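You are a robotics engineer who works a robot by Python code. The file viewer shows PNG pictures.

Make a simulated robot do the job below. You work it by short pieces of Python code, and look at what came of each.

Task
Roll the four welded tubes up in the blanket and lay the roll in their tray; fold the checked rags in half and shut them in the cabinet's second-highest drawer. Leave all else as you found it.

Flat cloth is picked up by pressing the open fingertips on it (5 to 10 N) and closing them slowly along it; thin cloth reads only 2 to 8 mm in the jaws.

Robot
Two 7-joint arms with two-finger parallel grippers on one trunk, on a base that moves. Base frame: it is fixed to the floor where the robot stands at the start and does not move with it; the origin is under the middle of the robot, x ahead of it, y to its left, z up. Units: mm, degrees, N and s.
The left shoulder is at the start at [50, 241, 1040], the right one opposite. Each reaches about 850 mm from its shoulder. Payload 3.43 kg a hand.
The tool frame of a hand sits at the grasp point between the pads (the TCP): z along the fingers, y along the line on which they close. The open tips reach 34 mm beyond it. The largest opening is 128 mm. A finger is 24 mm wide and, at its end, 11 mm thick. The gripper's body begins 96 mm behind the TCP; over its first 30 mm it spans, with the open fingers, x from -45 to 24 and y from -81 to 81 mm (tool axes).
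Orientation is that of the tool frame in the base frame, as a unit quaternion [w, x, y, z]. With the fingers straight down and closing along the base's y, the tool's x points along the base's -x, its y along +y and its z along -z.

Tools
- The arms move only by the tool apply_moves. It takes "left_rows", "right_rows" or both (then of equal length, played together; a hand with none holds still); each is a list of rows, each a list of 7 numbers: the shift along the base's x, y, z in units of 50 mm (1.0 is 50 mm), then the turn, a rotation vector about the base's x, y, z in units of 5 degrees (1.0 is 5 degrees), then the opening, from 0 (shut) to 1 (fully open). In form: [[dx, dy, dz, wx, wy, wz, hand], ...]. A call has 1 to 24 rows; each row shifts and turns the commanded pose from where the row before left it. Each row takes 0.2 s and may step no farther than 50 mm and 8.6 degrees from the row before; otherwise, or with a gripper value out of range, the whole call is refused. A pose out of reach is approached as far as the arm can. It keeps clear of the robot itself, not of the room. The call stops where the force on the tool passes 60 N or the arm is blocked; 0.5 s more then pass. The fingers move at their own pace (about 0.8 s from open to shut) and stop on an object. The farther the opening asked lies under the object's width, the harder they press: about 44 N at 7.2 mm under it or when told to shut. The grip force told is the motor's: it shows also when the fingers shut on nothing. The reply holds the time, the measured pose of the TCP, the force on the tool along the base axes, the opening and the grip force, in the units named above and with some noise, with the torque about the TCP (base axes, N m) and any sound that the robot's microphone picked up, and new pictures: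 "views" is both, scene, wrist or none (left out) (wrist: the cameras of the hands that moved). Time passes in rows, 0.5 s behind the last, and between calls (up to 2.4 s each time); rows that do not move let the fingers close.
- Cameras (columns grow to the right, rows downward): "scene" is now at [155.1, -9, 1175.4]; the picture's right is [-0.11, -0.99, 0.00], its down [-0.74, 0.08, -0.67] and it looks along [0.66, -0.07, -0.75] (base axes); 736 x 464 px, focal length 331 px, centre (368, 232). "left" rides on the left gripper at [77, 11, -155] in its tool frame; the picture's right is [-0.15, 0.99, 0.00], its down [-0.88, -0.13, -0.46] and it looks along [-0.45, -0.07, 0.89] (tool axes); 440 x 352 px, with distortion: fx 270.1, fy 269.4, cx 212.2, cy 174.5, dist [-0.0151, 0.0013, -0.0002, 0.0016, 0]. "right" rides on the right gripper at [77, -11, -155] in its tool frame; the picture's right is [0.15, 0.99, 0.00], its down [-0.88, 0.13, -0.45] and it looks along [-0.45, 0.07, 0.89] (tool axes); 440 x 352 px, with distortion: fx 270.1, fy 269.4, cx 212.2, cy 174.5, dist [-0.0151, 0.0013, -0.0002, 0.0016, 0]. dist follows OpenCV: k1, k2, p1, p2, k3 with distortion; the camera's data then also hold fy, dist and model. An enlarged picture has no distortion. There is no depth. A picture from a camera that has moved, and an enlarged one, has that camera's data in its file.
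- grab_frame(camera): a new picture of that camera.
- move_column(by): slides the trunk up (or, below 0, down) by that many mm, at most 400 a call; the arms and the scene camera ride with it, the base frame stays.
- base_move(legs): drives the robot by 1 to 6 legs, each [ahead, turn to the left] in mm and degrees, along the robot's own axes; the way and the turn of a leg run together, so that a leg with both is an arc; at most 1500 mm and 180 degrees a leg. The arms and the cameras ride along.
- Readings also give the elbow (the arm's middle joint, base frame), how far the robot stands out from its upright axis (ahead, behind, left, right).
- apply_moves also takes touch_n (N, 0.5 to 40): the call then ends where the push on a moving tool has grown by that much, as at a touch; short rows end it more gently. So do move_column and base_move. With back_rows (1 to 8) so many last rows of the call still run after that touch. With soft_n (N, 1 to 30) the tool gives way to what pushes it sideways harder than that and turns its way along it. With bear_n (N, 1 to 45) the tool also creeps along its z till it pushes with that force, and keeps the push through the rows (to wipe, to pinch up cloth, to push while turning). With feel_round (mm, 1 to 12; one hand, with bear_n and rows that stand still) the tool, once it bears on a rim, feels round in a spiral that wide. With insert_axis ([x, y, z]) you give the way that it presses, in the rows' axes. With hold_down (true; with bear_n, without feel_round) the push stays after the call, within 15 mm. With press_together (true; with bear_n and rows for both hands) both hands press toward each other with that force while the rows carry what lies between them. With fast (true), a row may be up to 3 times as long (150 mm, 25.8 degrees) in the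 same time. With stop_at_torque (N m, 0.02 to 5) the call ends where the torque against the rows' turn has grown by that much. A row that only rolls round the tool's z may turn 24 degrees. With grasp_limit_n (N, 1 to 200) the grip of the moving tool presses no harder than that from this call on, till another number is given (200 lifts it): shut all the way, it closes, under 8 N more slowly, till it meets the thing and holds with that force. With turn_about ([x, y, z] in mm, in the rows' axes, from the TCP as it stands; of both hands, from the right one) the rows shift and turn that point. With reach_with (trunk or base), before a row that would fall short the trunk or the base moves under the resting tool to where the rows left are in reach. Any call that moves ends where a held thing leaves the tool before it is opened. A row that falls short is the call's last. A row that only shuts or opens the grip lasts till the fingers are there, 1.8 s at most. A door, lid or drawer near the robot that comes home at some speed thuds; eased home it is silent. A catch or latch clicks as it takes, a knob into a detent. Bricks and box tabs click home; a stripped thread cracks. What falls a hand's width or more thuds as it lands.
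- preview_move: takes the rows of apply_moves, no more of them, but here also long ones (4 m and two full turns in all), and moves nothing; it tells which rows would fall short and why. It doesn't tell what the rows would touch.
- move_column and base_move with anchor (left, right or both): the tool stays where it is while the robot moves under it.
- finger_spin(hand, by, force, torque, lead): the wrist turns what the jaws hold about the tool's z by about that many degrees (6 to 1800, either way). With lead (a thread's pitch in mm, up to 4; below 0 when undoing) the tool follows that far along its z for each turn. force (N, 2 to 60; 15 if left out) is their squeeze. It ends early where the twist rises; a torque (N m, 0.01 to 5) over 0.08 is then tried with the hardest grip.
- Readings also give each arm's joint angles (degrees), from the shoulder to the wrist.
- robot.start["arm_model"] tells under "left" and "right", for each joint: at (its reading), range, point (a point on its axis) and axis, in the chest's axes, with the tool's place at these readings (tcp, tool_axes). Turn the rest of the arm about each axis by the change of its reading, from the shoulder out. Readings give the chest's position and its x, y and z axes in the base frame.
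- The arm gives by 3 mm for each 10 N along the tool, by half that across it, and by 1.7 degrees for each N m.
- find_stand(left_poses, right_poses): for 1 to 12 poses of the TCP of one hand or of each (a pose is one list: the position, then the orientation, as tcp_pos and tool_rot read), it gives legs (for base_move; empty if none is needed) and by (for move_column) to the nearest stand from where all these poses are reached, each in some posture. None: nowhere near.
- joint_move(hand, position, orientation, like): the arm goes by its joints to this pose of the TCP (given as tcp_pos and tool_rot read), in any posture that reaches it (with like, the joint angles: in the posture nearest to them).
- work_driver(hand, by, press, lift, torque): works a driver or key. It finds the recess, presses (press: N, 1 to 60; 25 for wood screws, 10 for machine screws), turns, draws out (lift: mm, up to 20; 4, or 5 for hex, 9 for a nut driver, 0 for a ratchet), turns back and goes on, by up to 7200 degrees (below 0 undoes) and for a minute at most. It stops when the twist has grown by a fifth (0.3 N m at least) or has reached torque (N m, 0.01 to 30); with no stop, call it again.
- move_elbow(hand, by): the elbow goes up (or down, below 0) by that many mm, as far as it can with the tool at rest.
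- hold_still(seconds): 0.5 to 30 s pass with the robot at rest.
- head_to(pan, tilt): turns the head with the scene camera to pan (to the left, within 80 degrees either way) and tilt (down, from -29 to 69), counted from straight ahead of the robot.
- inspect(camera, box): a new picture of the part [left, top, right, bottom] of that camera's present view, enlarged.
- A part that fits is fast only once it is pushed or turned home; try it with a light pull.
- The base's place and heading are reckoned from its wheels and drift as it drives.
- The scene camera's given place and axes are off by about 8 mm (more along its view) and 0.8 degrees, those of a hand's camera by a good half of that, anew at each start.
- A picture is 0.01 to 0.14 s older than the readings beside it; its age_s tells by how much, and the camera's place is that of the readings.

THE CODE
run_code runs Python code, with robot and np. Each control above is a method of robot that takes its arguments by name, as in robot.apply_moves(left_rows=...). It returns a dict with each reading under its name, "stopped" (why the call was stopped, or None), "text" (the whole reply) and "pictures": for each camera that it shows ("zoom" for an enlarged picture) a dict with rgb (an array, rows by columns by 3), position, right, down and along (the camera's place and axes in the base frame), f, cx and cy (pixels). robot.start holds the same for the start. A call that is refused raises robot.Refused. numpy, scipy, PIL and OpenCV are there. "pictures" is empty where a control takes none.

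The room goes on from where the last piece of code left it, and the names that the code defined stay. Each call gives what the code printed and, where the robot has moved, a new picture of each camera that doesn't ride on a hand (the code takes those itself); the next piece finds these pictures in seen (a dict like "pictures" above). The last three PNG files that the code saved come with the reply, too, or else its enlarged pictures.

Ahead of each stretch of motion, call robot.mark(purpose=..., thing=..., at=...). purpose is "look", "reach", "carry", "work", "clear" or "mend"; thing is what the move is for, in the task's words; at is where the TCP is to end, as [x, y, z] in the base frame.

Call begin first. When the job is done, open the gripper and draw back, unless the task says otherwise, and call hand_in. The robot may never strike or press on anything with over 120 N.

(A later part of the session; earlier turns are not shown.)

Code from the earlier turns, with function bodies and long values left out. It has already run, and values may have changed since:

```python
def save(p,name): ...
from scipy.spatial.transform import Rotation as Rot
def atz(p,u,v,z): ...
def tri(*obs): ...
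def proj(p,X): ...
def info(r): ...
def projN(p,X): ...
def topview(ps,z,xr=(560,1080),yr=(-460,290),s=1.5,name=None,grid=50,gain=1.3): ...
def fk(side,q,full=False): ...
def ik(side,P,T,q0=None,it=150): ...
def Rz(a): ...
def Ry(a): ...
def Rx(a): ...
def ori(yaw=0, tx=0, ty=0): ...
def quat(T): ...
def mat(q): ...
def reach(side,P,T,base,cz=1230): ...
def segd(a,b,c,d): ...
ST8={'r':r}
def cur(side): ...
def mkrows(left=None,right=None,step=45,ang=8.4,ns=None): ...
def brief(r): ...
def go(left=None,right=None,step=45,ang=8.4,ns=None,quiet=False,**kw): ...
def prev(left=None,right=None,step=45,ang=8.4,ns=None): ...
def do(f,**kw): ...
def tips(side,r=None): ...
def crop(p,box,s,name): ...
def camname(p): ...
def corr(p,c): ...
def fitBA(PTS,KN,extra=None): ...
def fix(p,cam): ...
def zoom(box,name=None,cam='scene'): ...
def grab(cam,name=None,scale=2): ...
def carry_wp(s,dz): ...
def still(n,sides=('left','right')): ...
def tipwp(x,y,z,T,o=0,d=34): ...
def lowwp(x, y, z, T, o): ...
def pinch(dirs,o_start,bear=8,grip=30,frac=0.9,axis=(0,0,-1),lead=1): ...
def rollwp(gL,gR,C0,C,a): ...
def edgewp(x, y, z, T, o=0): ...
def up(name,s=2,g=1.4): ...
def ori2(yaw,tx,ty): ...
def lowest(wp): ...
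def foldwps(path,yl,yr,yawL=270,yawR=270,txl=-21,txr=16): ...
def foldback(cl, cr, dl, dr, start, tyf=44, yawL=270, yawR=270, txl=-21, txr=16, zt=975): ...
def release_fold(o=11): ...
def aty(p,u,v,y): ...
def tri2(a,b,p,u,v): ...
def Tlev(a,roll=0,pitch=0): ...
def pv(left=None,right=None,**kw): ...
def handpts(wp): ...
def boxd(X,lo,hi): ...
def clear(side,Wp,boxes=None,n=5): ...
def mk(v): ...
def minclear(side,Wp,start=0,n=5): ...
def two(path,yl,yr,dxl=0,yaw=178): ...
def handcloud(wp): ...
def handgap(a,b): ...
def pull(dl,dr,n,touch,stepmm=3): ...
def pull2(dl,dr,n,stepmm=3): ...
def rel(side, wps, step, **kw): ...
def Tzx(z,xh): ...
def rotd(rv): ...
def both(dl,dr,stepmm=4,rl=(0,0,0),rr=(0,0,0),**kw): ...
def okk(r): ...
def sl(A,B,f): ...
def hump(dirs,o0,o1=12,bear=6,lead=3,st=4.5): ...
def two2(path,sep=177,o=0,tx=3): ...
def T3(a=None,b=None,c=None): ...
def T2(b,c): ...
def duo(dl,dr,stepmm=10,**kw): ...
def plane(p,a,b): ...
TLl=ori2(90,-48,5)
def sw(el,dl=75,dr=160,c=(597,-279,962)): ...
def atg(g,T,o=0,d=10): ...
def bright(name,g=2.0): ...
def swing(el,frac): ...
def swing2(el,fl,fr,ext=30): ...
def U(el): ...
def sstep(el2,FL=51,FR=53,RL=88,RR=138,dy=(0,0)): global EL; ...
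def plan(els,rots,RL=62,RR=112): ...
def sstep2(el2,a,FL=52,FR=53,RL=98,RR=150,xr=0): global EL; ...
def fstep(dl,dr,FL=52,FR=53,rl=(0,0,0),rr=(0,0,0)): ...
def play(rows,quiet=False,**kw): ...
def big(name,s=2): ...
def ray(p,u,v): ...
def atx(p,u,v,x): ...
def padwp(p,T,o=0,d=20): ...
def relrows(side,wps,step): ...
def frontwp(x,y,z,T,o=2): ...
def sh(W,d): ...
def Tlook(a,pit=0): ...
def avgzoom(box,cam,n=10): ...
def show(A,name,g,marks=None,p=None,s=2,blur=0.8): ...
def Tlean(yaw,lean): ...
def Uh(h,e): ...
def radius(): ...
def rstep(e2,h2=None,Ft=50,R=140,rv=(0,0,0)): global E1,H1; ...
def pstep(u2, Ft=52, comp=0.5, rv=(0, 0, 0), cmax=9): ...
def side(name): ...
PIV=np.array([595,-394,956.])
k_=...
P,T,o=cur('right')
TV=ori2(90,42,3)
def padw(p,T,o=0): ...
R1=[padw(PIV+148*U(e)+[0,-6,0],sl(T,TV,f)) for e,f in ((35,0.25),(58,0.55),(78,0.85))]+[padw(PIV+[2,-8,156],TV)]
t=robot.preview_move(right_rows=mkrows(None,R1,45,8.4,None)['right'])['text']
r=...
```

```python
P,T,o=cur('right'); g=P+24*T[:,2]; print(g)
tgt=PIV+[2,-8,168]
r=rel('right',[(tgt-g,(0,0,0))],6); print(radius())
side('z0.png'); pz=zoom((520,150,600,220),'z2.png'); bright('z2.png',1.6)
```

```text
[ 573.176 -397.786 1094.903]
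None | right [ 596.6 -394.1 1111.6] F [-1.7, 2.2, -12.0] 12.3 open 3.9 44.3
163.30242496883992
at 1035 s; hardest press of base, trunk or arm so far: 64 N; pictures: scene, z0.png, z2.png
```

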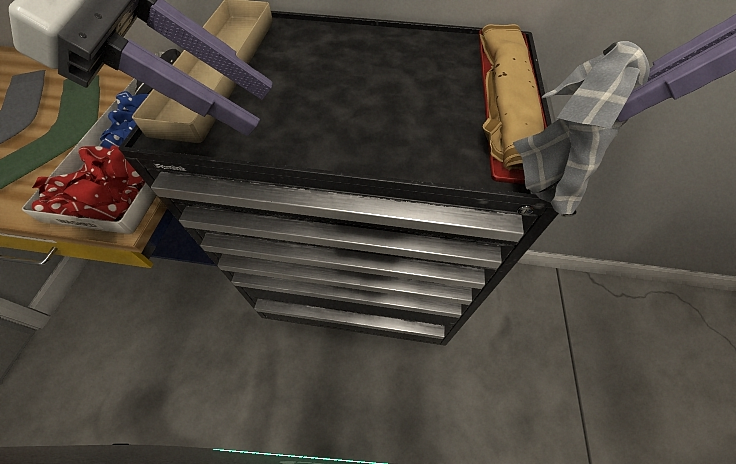

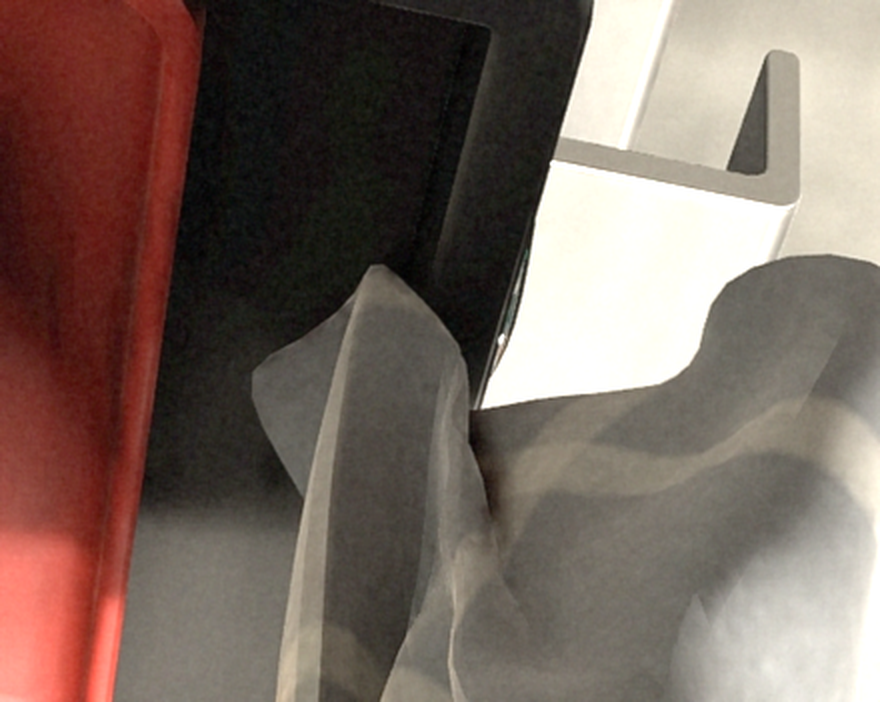

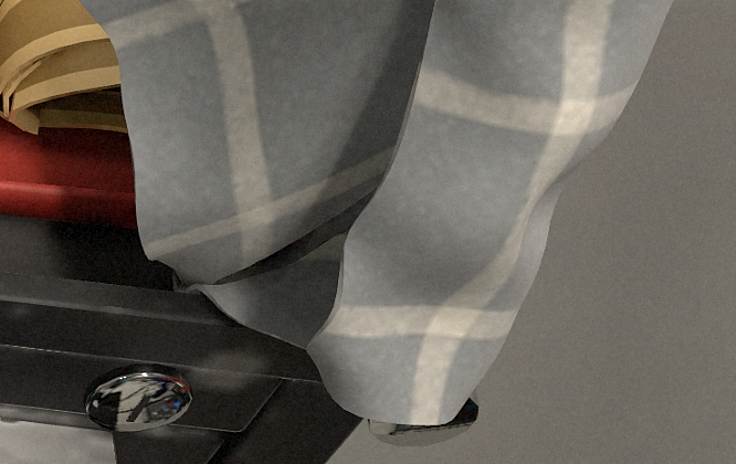

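```python
r=rel('right',[((0,0,9),(0,0,0))],5); print(radius())
PL,TL_,_=cur('left')
Wl=[tipwp(585,-280,1110,TLl,76),tipwp(590,-335,1072,TLl,76)]
Wg=tipwp(594,-404,1030,TLl,76)
clear('left',Wl+[Wg]); print([handgap(a,cur('right')) for a in Wl+[Wg]])
t=robot.preview_move(left_rows=mkrows(Wl+[Wg],None,45,8.4,None)['left'])['text']; print(t[:150])
if 'every row' in t:
    r=go(left=Wl,step=[45,30],quiet=True); print(r['stopped'],r['left_force'],r['left_elbow'],r['left_joint angles'])
pl=grab('left','l0.png'); bright('l0.png',1.4); print(proj(pl,(594,-385,962)))
```

```text
None | right [ 596.6 -393.9 1116.6] F [-1.3, 4.9, -21.7] 22.3 open 3.9 44.2
168.34398656349273
[ 585. -280. 1110.] {}
[ 590. -335. 1072.] {'roll': (54, 166)}
[ 594. -404. 1030.] {'cab': (54, 84), 'tray': (51, 114), 'roll': (12, 90)}
[96, 58, 43]
every row is in reach
None [-1.1, 0.2, 0.5] [431.0, 80.0, 1094.0] [61.4, 3.8, -47.9, 89.5, -107.1, 79.3, -27.6]
[226.118 157.299]
at 1039 s; hardest press of base, trunk or arm so far: 64 N; pictures: scene, l0.png
```

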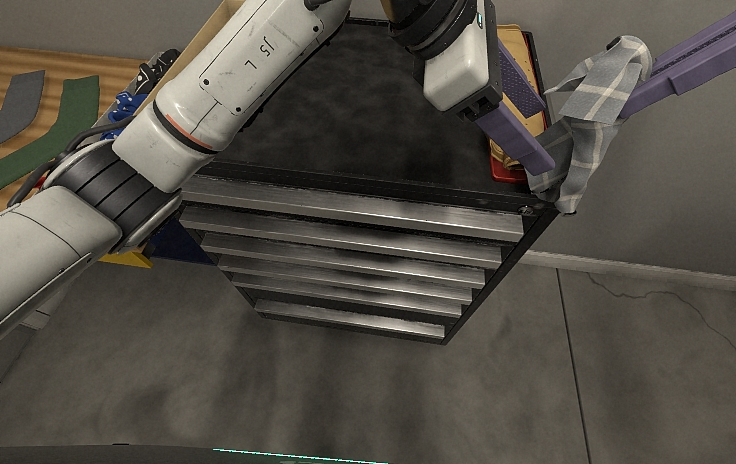

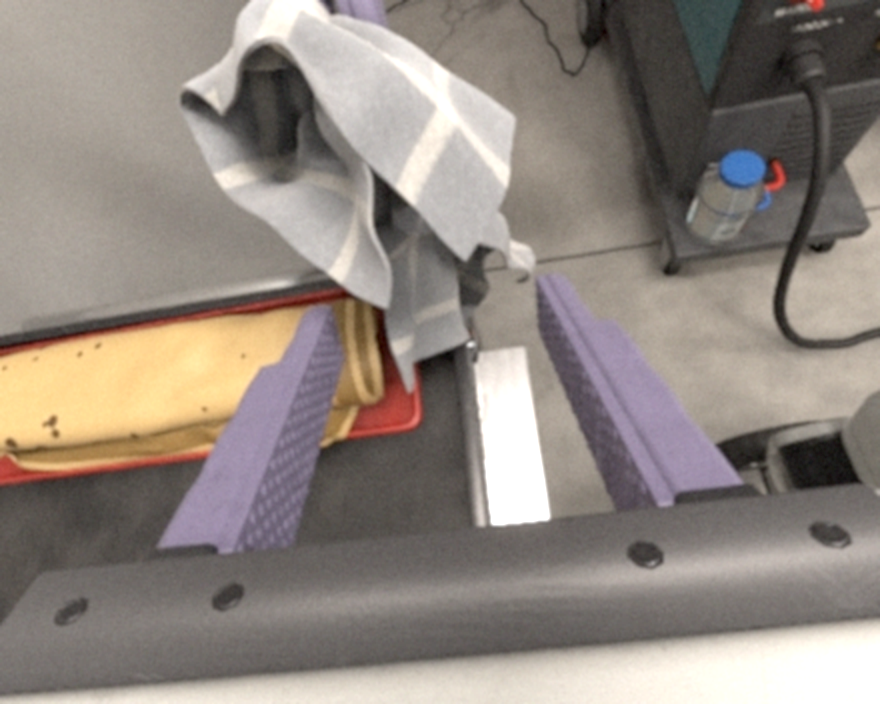

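```python
r=go(left=[Wg],step=18,quiet=True); print(r['stopped'],r['left_force'],r['right_force'],r['left_elbow'])
if not r['stopped']:
    rows=[[0,0,0,0,0,0,o/128] for o in (56,36,22,14)]+[[0,0,0,0,0,0,0]]*3
    r=play({'left':rows},True)
    print(r['stopped'],r['left_force'],r['right_force'],r['left_opening'],r['left_grasp_force'],r['right_opening'],r['right_grasp_force'])
side('z0.png'); grab('right','r0.png'); bright('r0.png',1.5); pz=zoom((510,130,620,230),'z2.png'); bright('z2.png',1.6)
```

```text
None [-1.0, 3.4, 1.6] [0.3, 3.6, -22.0] [428.0, 29.0, 1091.0]
None [0.7, 2.0, 0.6] [-2.8, 3.4, -21.4] 4.8 9.2 3.9 44.0
at 1052 s; hardest press of base, trunk or arm so far: 64 N; pictures: scene, z0.png, r0.png, z2.png
```

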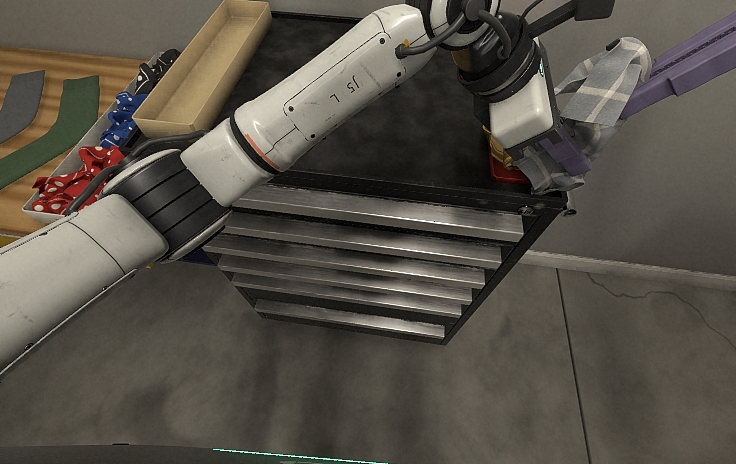

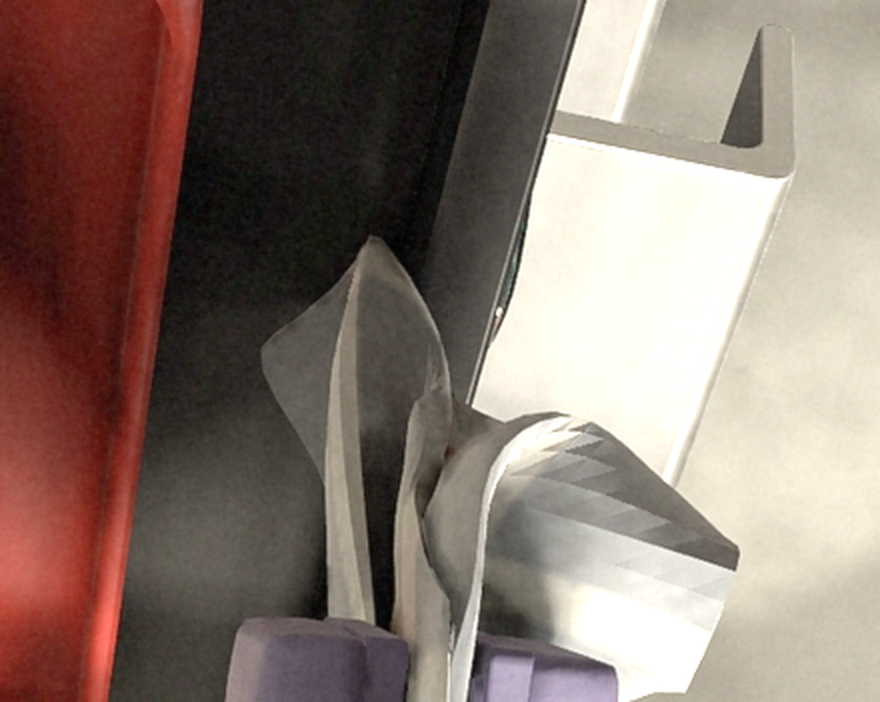

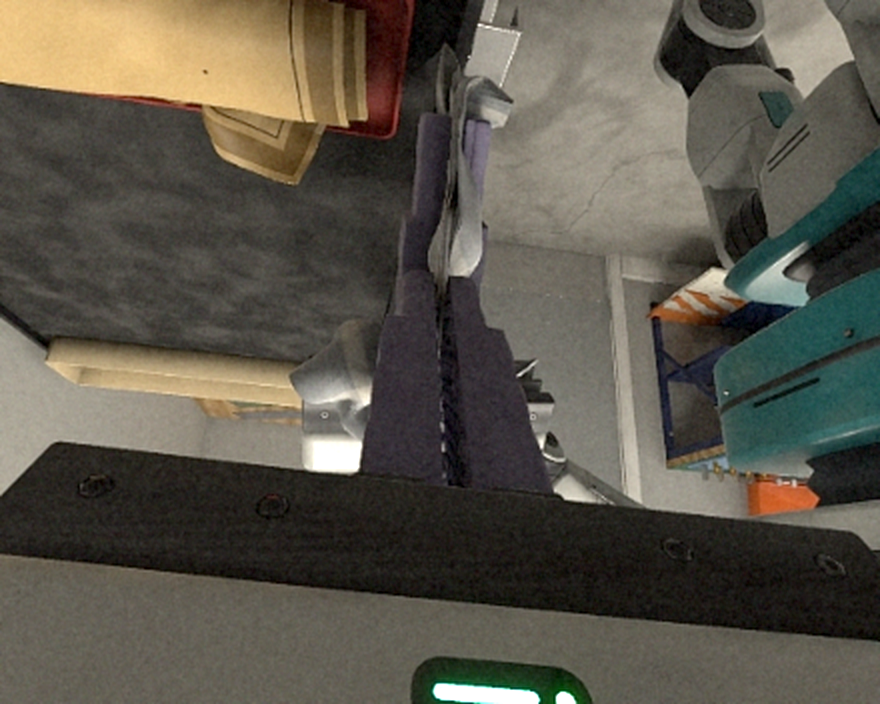

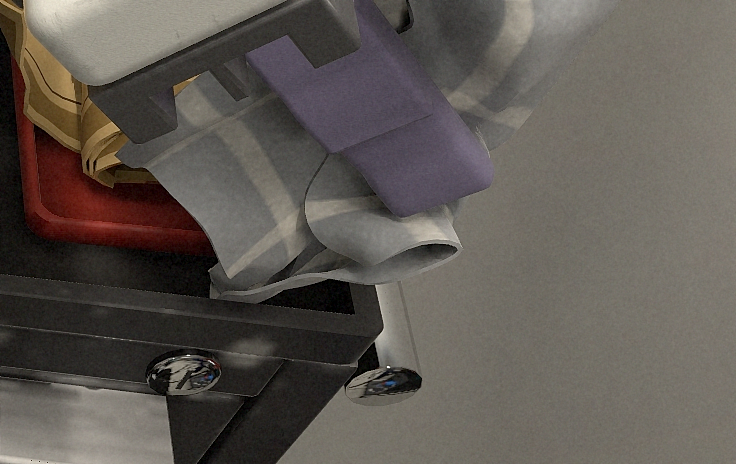

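```python
r=play({'left':[[0,0,0,0,0,0,9/128],[0,0,0,0,0,0,0],[0,0,0,0,0,0,0]]},True)
print(r['left_opening'],r['left_grasp_force'],r['left_force'],r['right_force'])
pr=grab('right'); u_,v_=proj(pr,(592,-385,968)); print(u_,v_)
A_,pa=avgzoom((u_-45,0,u_+45,72),'right',8); show(A_,'z0.png',5,None,pa,blur=0.5)
A2_,ps=avgzoom((525,170,575,210),'scene',8); show(A2_,'z1.png',3.5,None,ps,s=1,blur=0.5)
```

```text
3.9 43.5 [1.0, 0.5, 0.9] [-4.1, 4.7, -21.9]
228.8683000604472 24.937301418815082
at 1055 s; hardest press of base, trunk or arm so far: 64 N; pictures: scene, z0.png, z1.png
```

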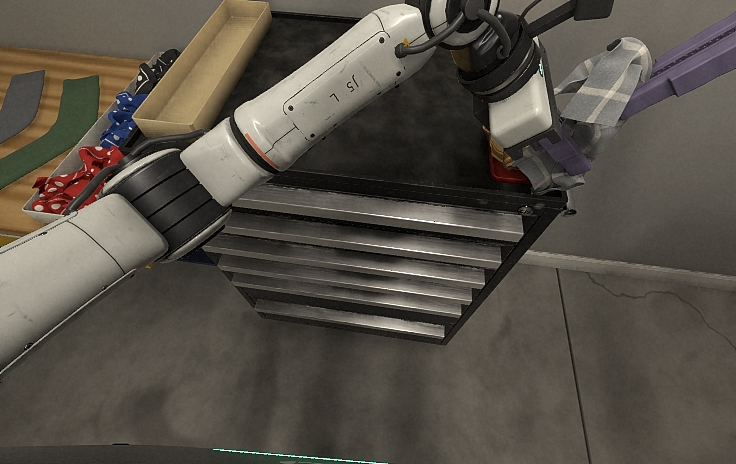

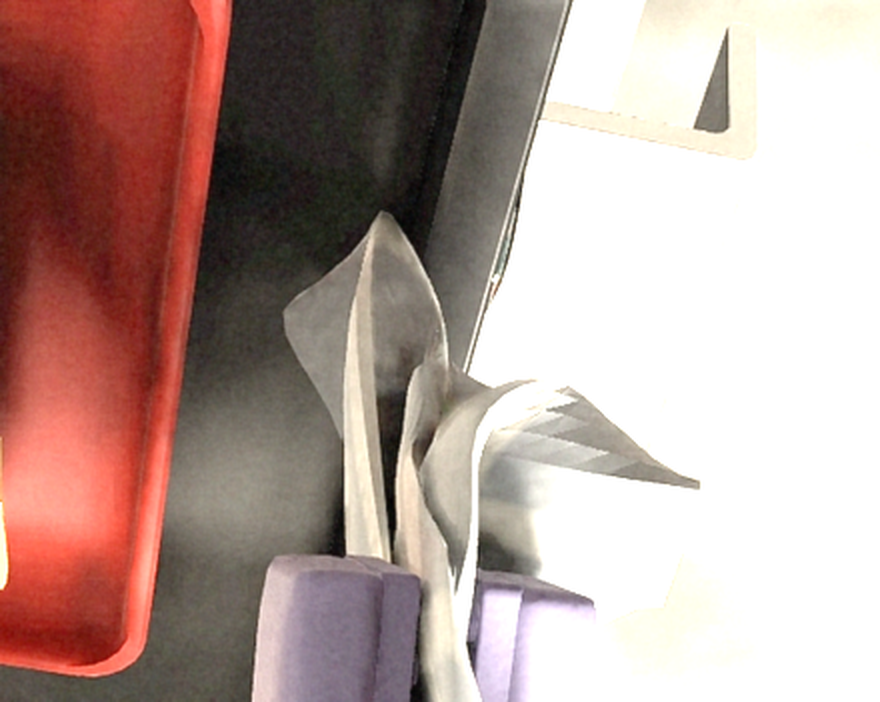

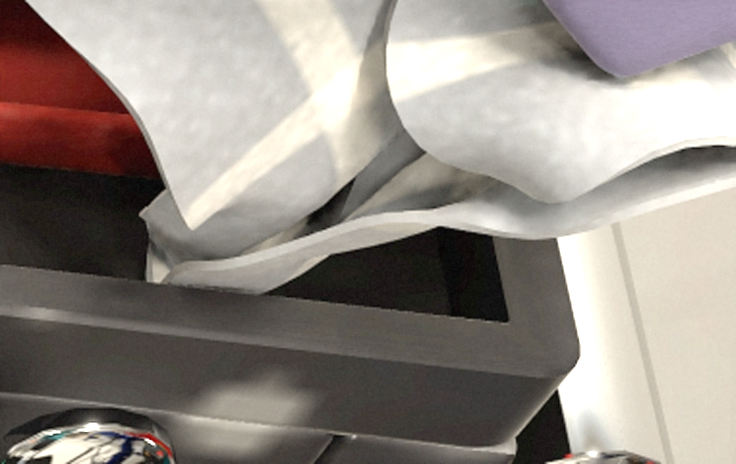

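```python
for z in (960,965,970): print('right apex',z,atz(pa,383/2,212/2,z).round(1),' hemcorner',atz(pa,285/2,315/2,z).round(1))
print('right: rim inner top edge',atz(pa,428/2,262/2,970).round(1),'handle end',atx(pa,545/2,104/2,584).round(1))
for nm,uv in dict(right=(260,292),left=(150,281),hemc=(140,214)).items(): print('scene',nm,[atz(ps,*uv,z).round(1) for z in (970,965,960)])
print('scene corner',atz(ps,508,322,970).round(1),'seam',atx(ps,335,435,585).round(1))
print(tri([(pa,285/2,315/2),(ps,140,214)]) if True else '')
```

```text
right apex 960 [ 598.9 -381.8  960. ]  hemcorner [ 607.4 -367.1  960. ]
right apex 965 [ 599.4 -385.7  965. ]  hemcorner [ 607.7 -371.3  965. ]
right apex 970 [ 599.9 -389.6  970. ]  hemcorner [ 608.  -375.5  970. ]
right: rim inner top edge [ 594.2 -384.8  970. ] handle end [ 584.  -393.3  954.8]
scene right [array([ 592.4, -381.9,  970. ]), array([ 596.7, -384.7,  965. ]), array([ 600.9, -387.6,  960. ])]
scene left [array([ 592.4, -368.7,  970. ]), array([ 596.7, -371.4,  965. ]), array([ 601. , -374.1,  960. ])]
scene hemc [array([ 603. , -368.9,  970. ]), array([ 607.4, -371.6,  965. ]), array([ 611.8, -374.3,  960. ])]
scene corner [ 591.5 -411.2  970. ] seam [ 585.  -397.4  953.1]
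Traceback (most recent call last):
  File "code446", line 5, in <module>
    print(tri([(pa,285/2,315/2),(ps,140,214)]) if True else '')
          ~~~^^^^^^^^^^^^^^^^^^^^^^^^^^^^^^^^^
  File "code5", line 18, in tri
    for p,u,v in obs:
        ^^^^^
ValueError: not enough values to unpack (expected 3, got 2)
at 1055 s; hardest press of base, trunk or arm so far: 64 N; pictures: none, as the robot has not moved
```

```python
def tot(r): return float(np.linalg.norm(np.array(r['left_force'])+r['right_force']))
def rootpic(name):
    pr=grab('right'); u_,v_=proj(pr,(592,-385,968)); v0=max(0,v_-30)
    A_,pa=avgzoom((u_-45,v0,u_+45,v0+72),'right',5); show(A_,name,3.5,None,pa,blur=0.5); return pa
robot.mark(purpose='mend',thing='grey checked rag caught on the cabinet top',at=[594,-380,1075])
r=both((1,0,20),(1,0,14),4); pa=rootpic('z0.png'); f0=tot(r)
if not r['stopped'] and f0>30:
    fl=np.linalg.norm(r['left_force']); fr=np.linalg.norm(r['right_force'])
    r=both((1,0,np.clip((42-fl)*0.8,0,18)),(1,0,np.clip((44-fr)*0.9,0,16)),4); pa=rootpic('z1.png')
```

```text
None
  left [ 597.2 -402.4 1035.2] F [-0.5, 2.6, -20.4] 20.6 open 3.9 44.1
  right [ 597.9 -393.8 1122.6] F [-3.9, 6.0, -34.3] 35.0 open 3.9 44.4
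  sum [ -4.4   8.6 -54.7] 55.5 gap 43
None
  left [ 599.2 -402.3 1039.8] F [-0.4, 5.2, -51.4] 51.7 open 3.9 44.0
  right [ 600.6 -394.3 1126.7] F [-5.3, 7.0, -38.7] 39.7 open 3.9 43.5
  sum [ -5.7  12.2 -90.1] 91.1 gap 41
at 1058 s; hardest press of base, trunk or arm so far: 64 N; pictures: scene, z0.png, z1.png
```

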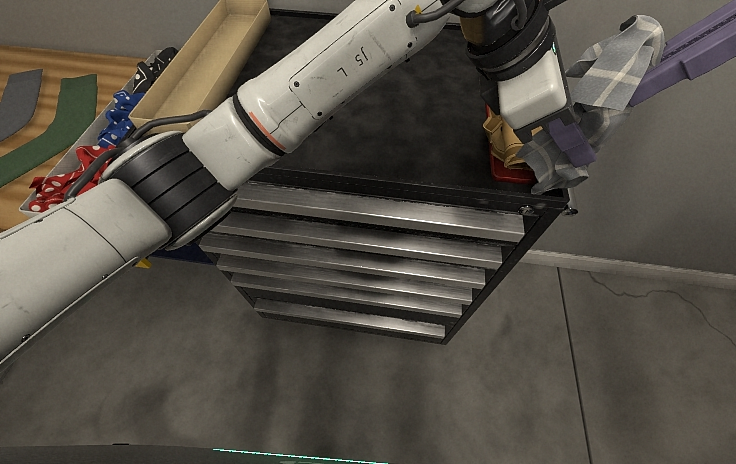

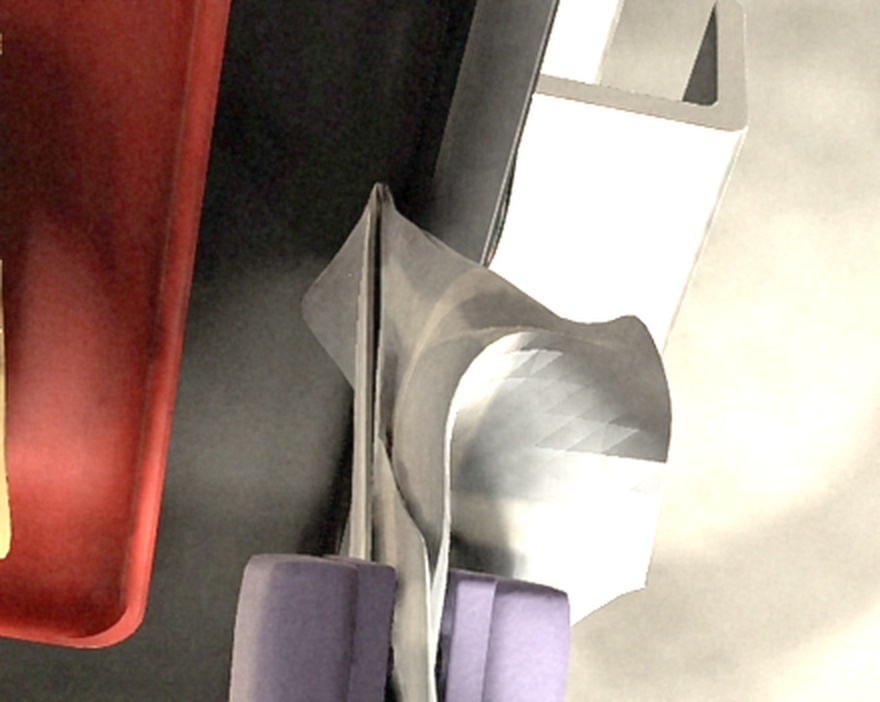

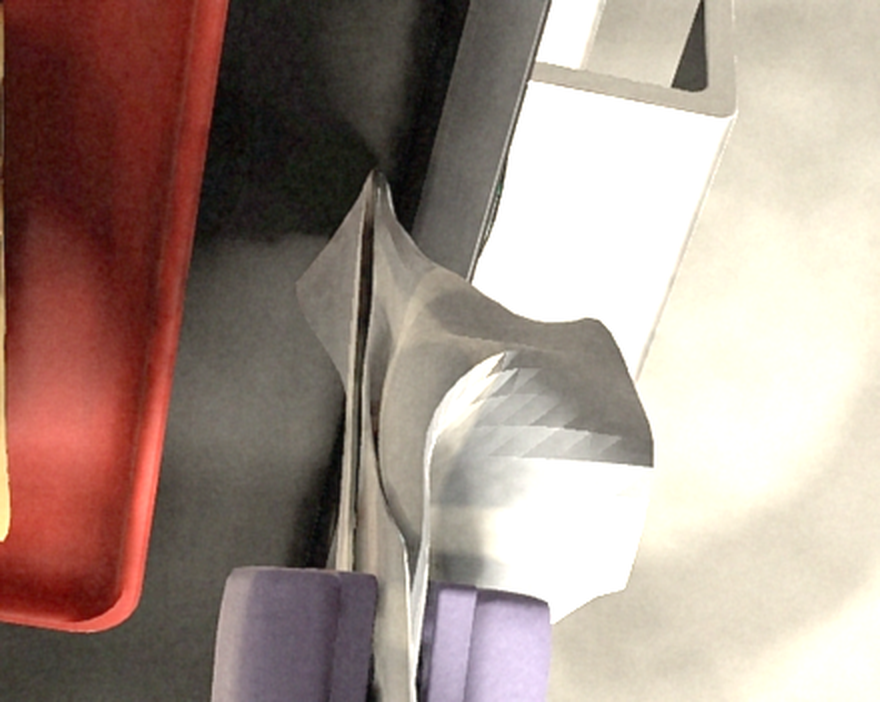

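```python
print('apex',atz(pa,377/2,172/2,960).round(1))
r=both((0,0,1),(0,0,12),4)
PV2=np.array([598,-382,956.]); EY=80.
def Uy(e): return np.array([0,-np.cos(np.radians(e)),np.sin(np.radians(e))])
def ystep(e2,FL=46,FR=48,RL=108,RR=192,slide=0,rl=(0,0,0),rr=(0,0,0)):
    global EY
    r=ST8['r']; fl=np.linalg.norm(r['left_force']); fr=np.linalg.norm(r['right_force'])
    du=Uy(e2)-Uy(EY); u=Uy(e2); s_=np.array([0,-slide,0.])
    r=both(RL*du+np.clip((FL-fl)*0.45,-6,6)*u+s_,RR*du+np.clip((FR-fr)*0.55,-6,7)*u+s_,5,rl=rl,rr=rr)
    if r['stopped']!='preview': EY=e2
    return r
EY=84.
if not r['stopped'] and tot(r)>60:
    for k_,e in enumerate((74,64)):
        r=ystep(e)
        if r['stopped']: break
        pa=rootpic('z%d.png'%k_)
        if tot(r)<45: break
print(r.get('left_elbow'),r.get('left_joint angles'))
```

```text
apex [ 598.8 -380.8  960. ]
None
  left [ 599.8 -402.7 1040.9] F [-1.6, 6.5, -50.3] 50.7 open 3.9 44.5
  right [ 601.1 -395.3 1131.2] F [-7.0, 7.4, -51.5] 52.5 open 3.9 43.8
  sum [  -8.6   13.9 -101.8] 103.1 gap 44
None
  left [ 599.5 -414.7 1044.3] F [-1.1, 9.8, -50.2] 51.2 open 3.7 43.8
  right [ 600.8 -421.  1127.5] F [-4.3, 15.4, -41.9] 44.8 open 3.7 43.9
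  sum [ -5.4  25.2 -92.1] 95.6 gap 49
None
  left [ 599.4 -433.  1042.2] F [-0.7, 5.5, -40.1] 40.5 open 3.7 44.2
  right [ 600.8 -450.1 1121.4] F [-4.9, 22.3, -36.1] 42.7 open 3.7 44.2
  sum [ -5.6  27.8 -76.2] 81.3 gap 53
[434.0, -5.0, 1119.0] [65.8, -11.9, -54.1, 69.2, -111.9, 73.1, -29.7]
at 1062 s; hardest press of base, trunk or arm so far: 64 N; pictures: scene, z0.png, z1.png
```

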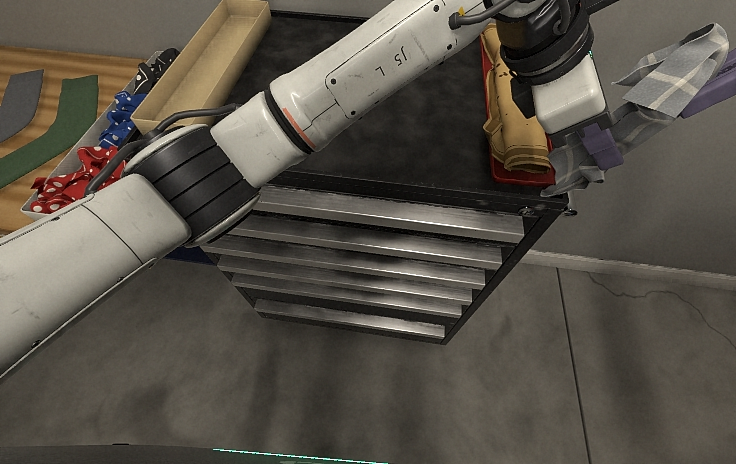

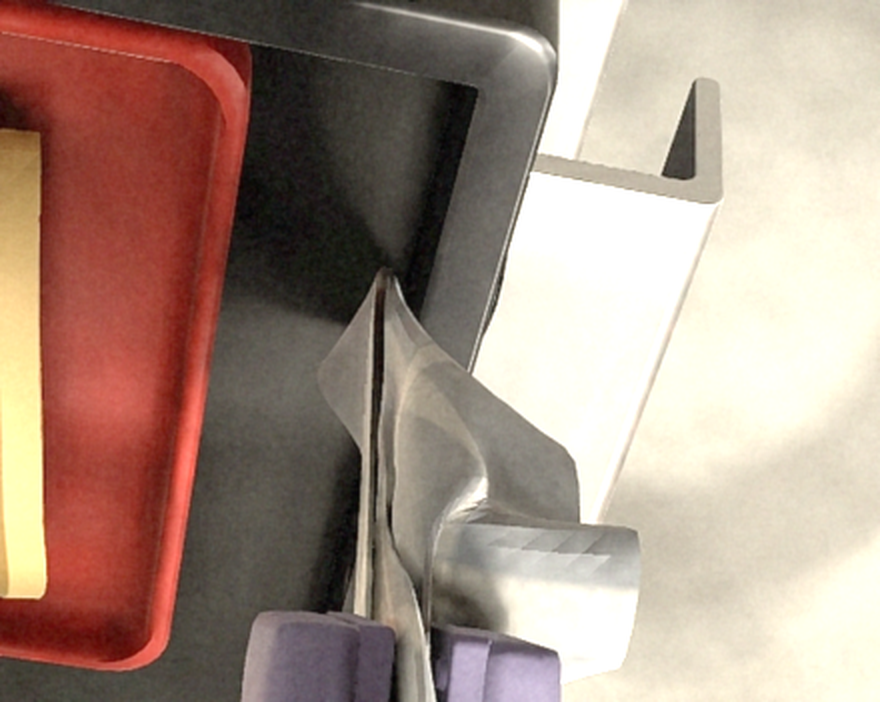

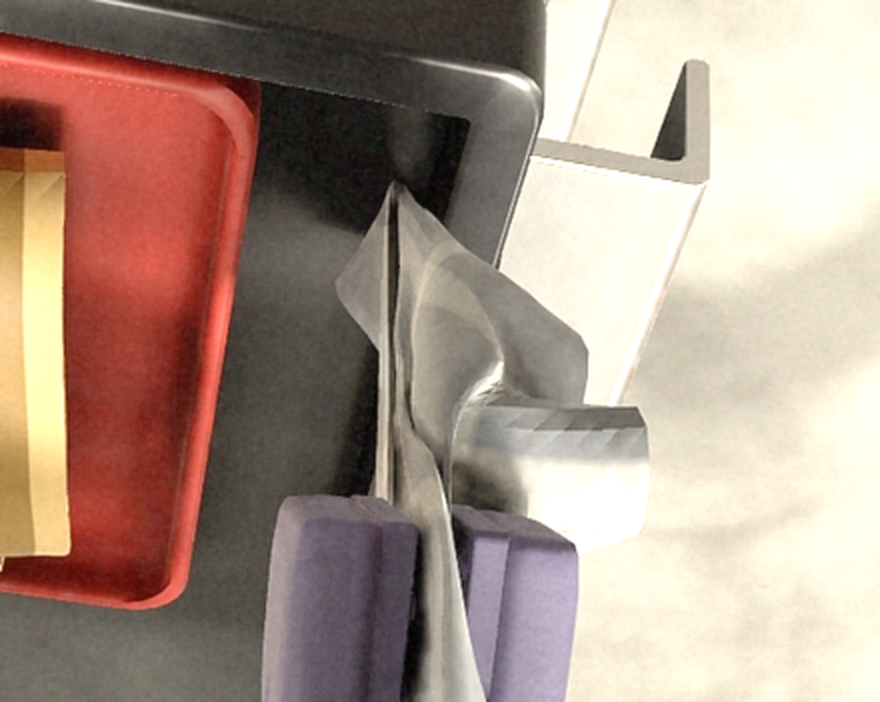

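```python
print('apex',atz(pa,397/2,182/2,960).round(1))
for k_ in range(2):
    r=ystep(64,FL=44,FR=46,slide=7)
    if r['stopped']: break
    pa=rootpic('z%d.png'%k_)
    if tot(r)<45: break
print(r.get('left_elbow'),r.get('left_joint angles'))
```

```text
apex [ 599.8 -394.2  960. ]
None
  left [ 599.2 -441.  1042.7] F [0.6, 6.4, -42.4] 42.9 open 3.7 44.1
  right [ 600.6 -458.3 1122.1] F [-6.5, 21.9, -37.3] 43.7 open 3.7 43.3
  sum [ -5.9  28.3 -79.7] 84.8 gap 53
None
  left [ 599.7 -447.3 1042.5] F [0.3, 7.9, -42.0] 42.7 open 3.7 43.6
  right [ 600.9 -465.4 1122.3] F [-5.2, 21.5, -39.5] 45.3 open 3.7 43.4
  sum [ -4.9  29.4 -81.5] 86.8 gap 54
[434.0, -18.0, 1126.0] [66.9, -14.3, -54.6, 65.9, -112.1, 72.2, -29.9]
at 1064 s; hardest press of base, trunk or arm so far: 64 N; pictures: scene, z0.png, z1.png
```

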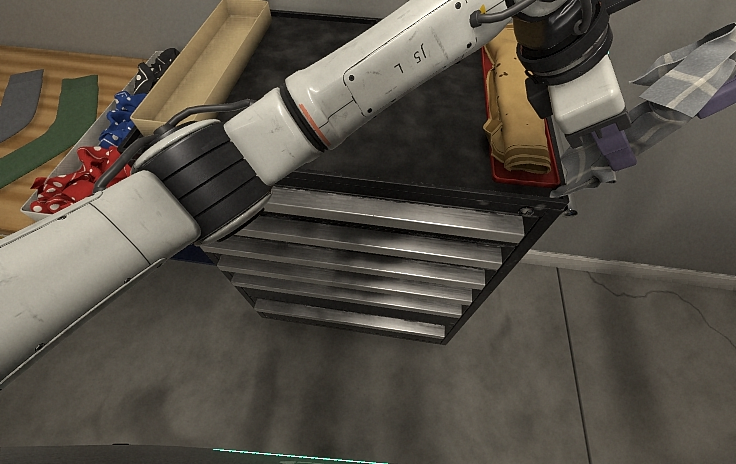

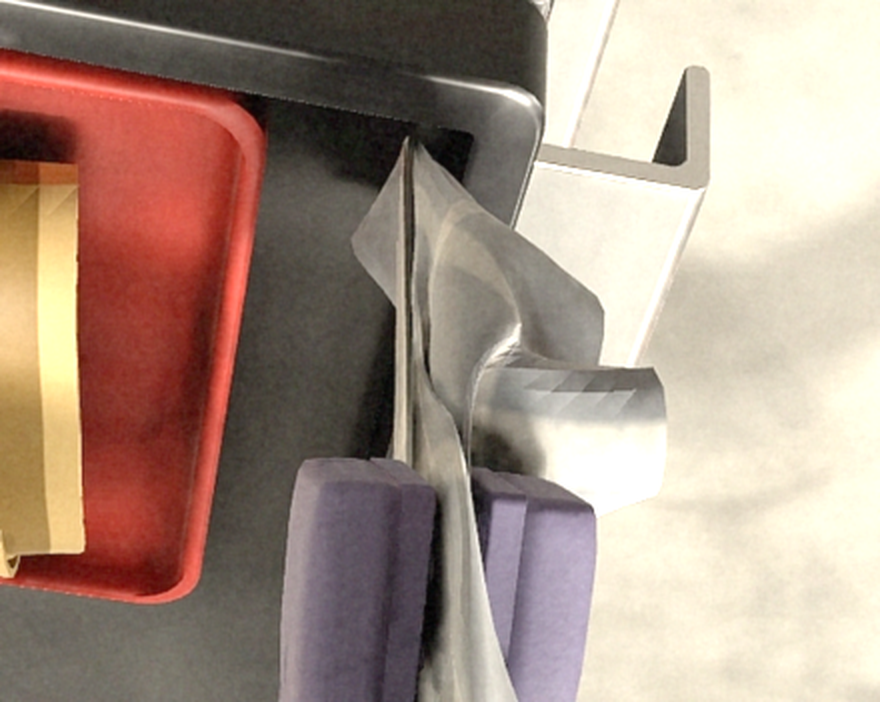

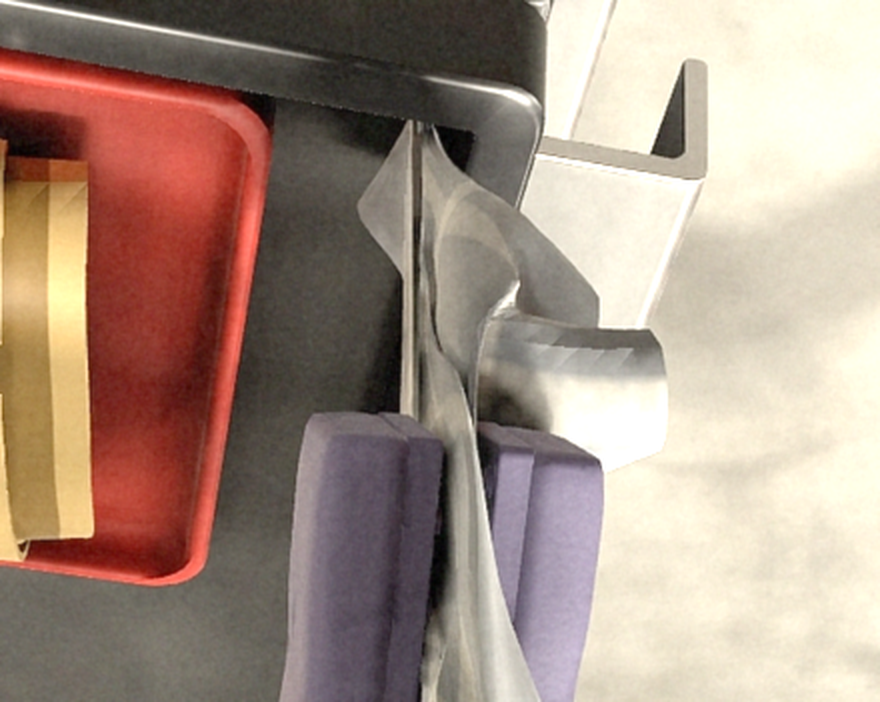

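```python
def cornerpic(name):
    pr=grab('right'); u_,v_=proj(pr,(598,-412,968)); v0=max(0,v_-28)
    A_,pa=avgzoom((u_-37,v0,u_+37,v0+59),'right',5); show(A_,name,3.5,None,pa,blur=0.5); return pa
for k_ in range(2):
    r=ystep(64,FL=51,FR=53,slide=5)
    if r['stopped']: break
    pa=cornerpic('z%d.png'%k_)
    if tot(r)<45: break
print(r.get('left_elbow'),r.get('left_joint angles'))
zoom((535,165,595,215),'z2.png'); bright('z2.png',2.2)
```

```text
None
  left [ 600.3 -451.  1043. ] F [-0.9, 12.2, -45.5] 47.1 open 3.7 43.4
  right [ 601.7 -471.6 1123.4] F [-5.7, 24.0, -44.2] 50.6 open 3.7 43.8
  sum [ -6.6  36.2 -89.7] 97.0 gap 56
None
  left [ 600.9 -454.3 1043. ] F [-2.5, 15.9, -45.7] 48.5 open 3.7 44.5
  right [ 601.7 -476.5 1123.5] F [-3.8, 24.4, -47.3] 53.4 open 3.7 44.8
  sum [ -6.3  40.3 -93. ] 101.6 gap 57
[433.0, -27.0, 1132.0] [68.0, -16.1, -54.8, 63.3, -112.1, 72.1, -29.9]
at 1066 s; hardest press of base, trunk or arm so far: 64 N; pictures: scene, z0.png, z1.png, z2.png
```

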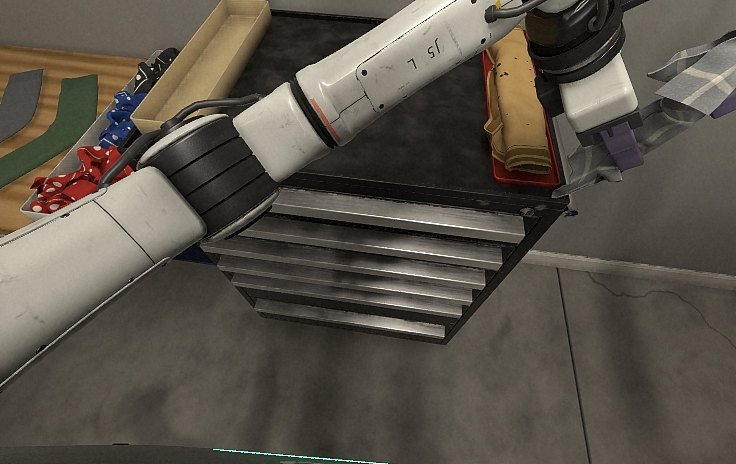

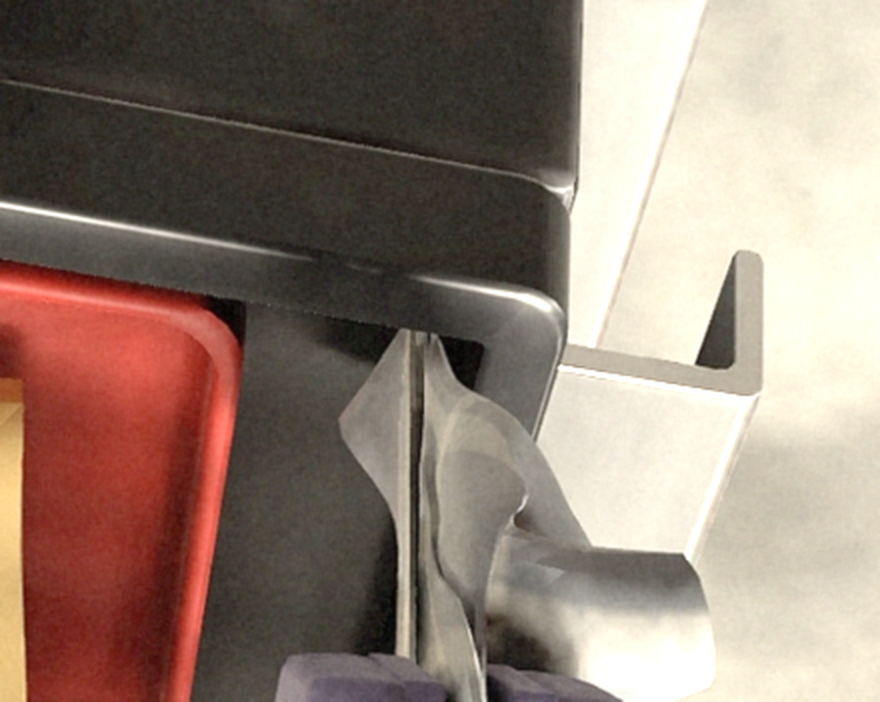

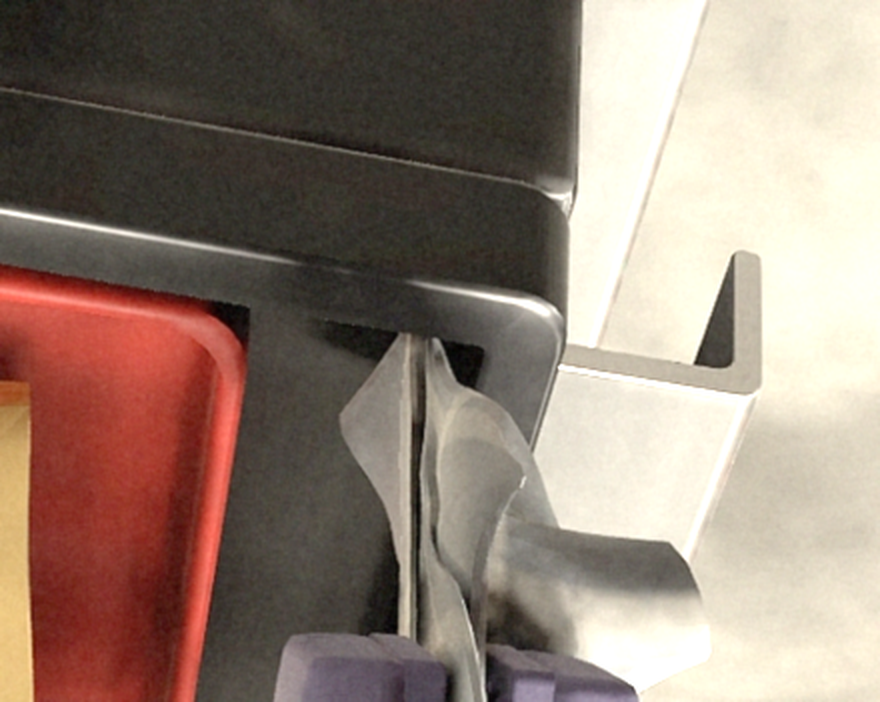

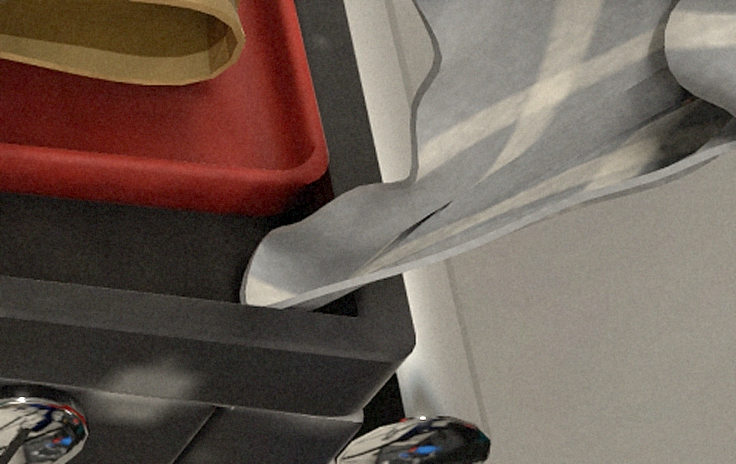

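```python
def Ud(ax,ay):
    v=np.array([-np.tan(np.radians(ax)),np.tan(np.radians(ay)),1.]); return v/np.linalg.norm(v)
R0=np.array([599,-406,960.])
def pose_at(ax,ay,rot,sy=0,ext=0):
    out=[]
    for s,Rr,d,u1 in (('left',102,14,Ud(0,-21)),('right',188,24,Ud(0,-23))):
        P,T,o=cur(s); g=P+d*T[:,2]; T2=Rot.from_rotvec([np.radians(rot),0,0]).as_matrix()@T
        g2=g+(Rr+ext)*(Ud(ax,ay)-u1)+[0,sy,0]
        out.append((g2-d*T2[:,2],T2,4))
    return out
seq=[(14,-14,-4,0),(26,-3,-9,0),(30,10,-14,0),(30,22,-19,0),(30,33,-24,0),(30,33,-24,45)]
PP=[pose_at(*q) for q in seq]; print([handgap(a,b) for a,b in PP])
clear('left',[p[0] for p in PP]); clear('right',[p[1] for p in PP])
PP=[pose_at(*q,ext=24) for q in seq]
rows=mkrows([p[0] for p in PP],[p[1] for p in PP],45,8.4,None)
print(robot.preview_move(left_rows=rows['left'],right_rows=rows['right'])['text'][:200])
```

```text
[51, 42, 32, 26, 20, 20]
[ 577. -443. 1045.] {'roll': (51, 74)}
[ 556. -425. 1042.] {'roll': (58, 80)}
[ 551. -405. 1039.] {}
[ 553. -388. 1037.] {'cab': (60, 48)}
[ 556. -372. 1032.] {'cab': (53, 28), 'roll': (57, 87)}
[ 556. -327. 1032.] {'cab': (53, 28), 'roll': (57, 102)}
[ 557. -448. 1127.] {}
[ 519. -413. 1118.] {}
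[ 509. -377. 1110.] {}
[ 513. -344. 1102.] {}
[ 520. -315. 1090.] {}
[ 520. -270. 1090.] {}
every row is in reach
at 1066 s; hardest press of base, trunk or arm so far: 64 N; pictures: scene
```

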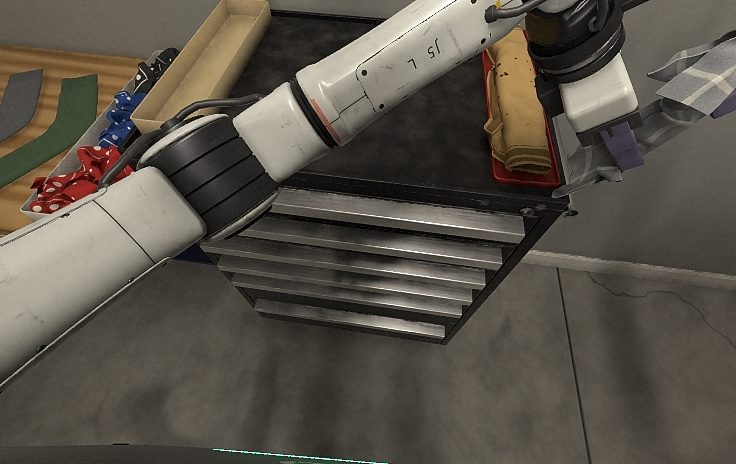

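```python
UN=Ud(0,-22)
def gstep(ax,ay,rotl=0,rotr=0,slide=(0,0,0),FL=48,FR=49,RL=122,RR=208):
    global UN
    r=ST8['r']; fl=np.linalg.norm(r['left_force']); fr=np.linalg.norm(r['right_force'])
    u=Ud(ax,ay); du=u-UN; s_=np.array(slide,float); D=[]
    for s,R_,f,Ft,g_,d,rot in (('left',RL,fl,FL,0.42,14,rotl),('right',RR,fr,FR,0.55,24,rotr)):
        z=cur(s)[1][:,2]; z2=Rot.from_rotvec([np.radians(rot),0,0]).apply(z)
        D.append(R_*du+np.clip((Ft-f)*g_,-6,6)*u+s_-d*(z2-z))
    r=both(D[0],D[1],6,rl=(rotl,0,0),rr=(rotr,0,0))
    if r['stopped']!='preview': UN=u; print('    elbow',r['left_elbow'])
    return r
def frontpic(name,y=-395):
    pr=grab('right'); u_,v_=proj(pr,(594,y,966)); v0=max(0,v_-28); print('  px',round(u_),round(v_))
    A_,pa=avgzoom((u_-37,v0,u_+37,v0+59),'right',4); show(A_,name,2.8,None,pa,blur=0.5); return pa
robot.mark(purpose='mend',thing='grey checked rag caught on the cabinet top',at=[553,-300,1045])
for k_,(ax,ay) in enumerate(((10,-18),(20,-12),(28,-2))):
    r=gstep(ax,ay,-3,-3)
    if r['stopped'] or tot(r)<45: break
pa=frontpic('z0.png'); zoom((520,165,600,225),'z2.png'); bright('z2.png',2.0)
```

```text
None
  left [ 584.8 -448.6 1044.7] F [5.6, 11.8, -47.5] 49.3 open 3.7 44.1
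  right [ 572.8 -465.8 1125. ] F [7.1, 19.5, -43.6] 48.3 open 3.9 43.6
  sum [ 12.7  31.3 -91.1] 97.2 gap 56
    elbow [431.0, -6.0, 1111.0]
None
  left [ 568.2 -439.5 1044.1] F [12.0, 4.0, -43.4] 45.2 open 4.2 43.8
  right [ 544.4 -448.5 1122.6] F [20.0, 10.6, -41.1] 46.9 open 4.1 43.5
  sum [ 32.   14.6 -84.5] 91.5 gap 53
    elbow [423.0, 17.0, 1086.0]
None
  left [ 555.4 -424.1 1042.3] F [18.3, -2.8, -42.0] 45.9 open 5.6 43.9
  right [ 522.  -421.  1117.3] F [28.3, 1.3, -39.2] 48.4 open 4.6 43.4
  sum [ 46.6  -1.5 -81.2] 93.6 gap 47
    elbow [413.0, 42.0, 1063.0]
  px 161 49
at 1072 s; hardest press of base, trunk or arm so far: 64 N; pictures: scene, z0.png, z2.png
```

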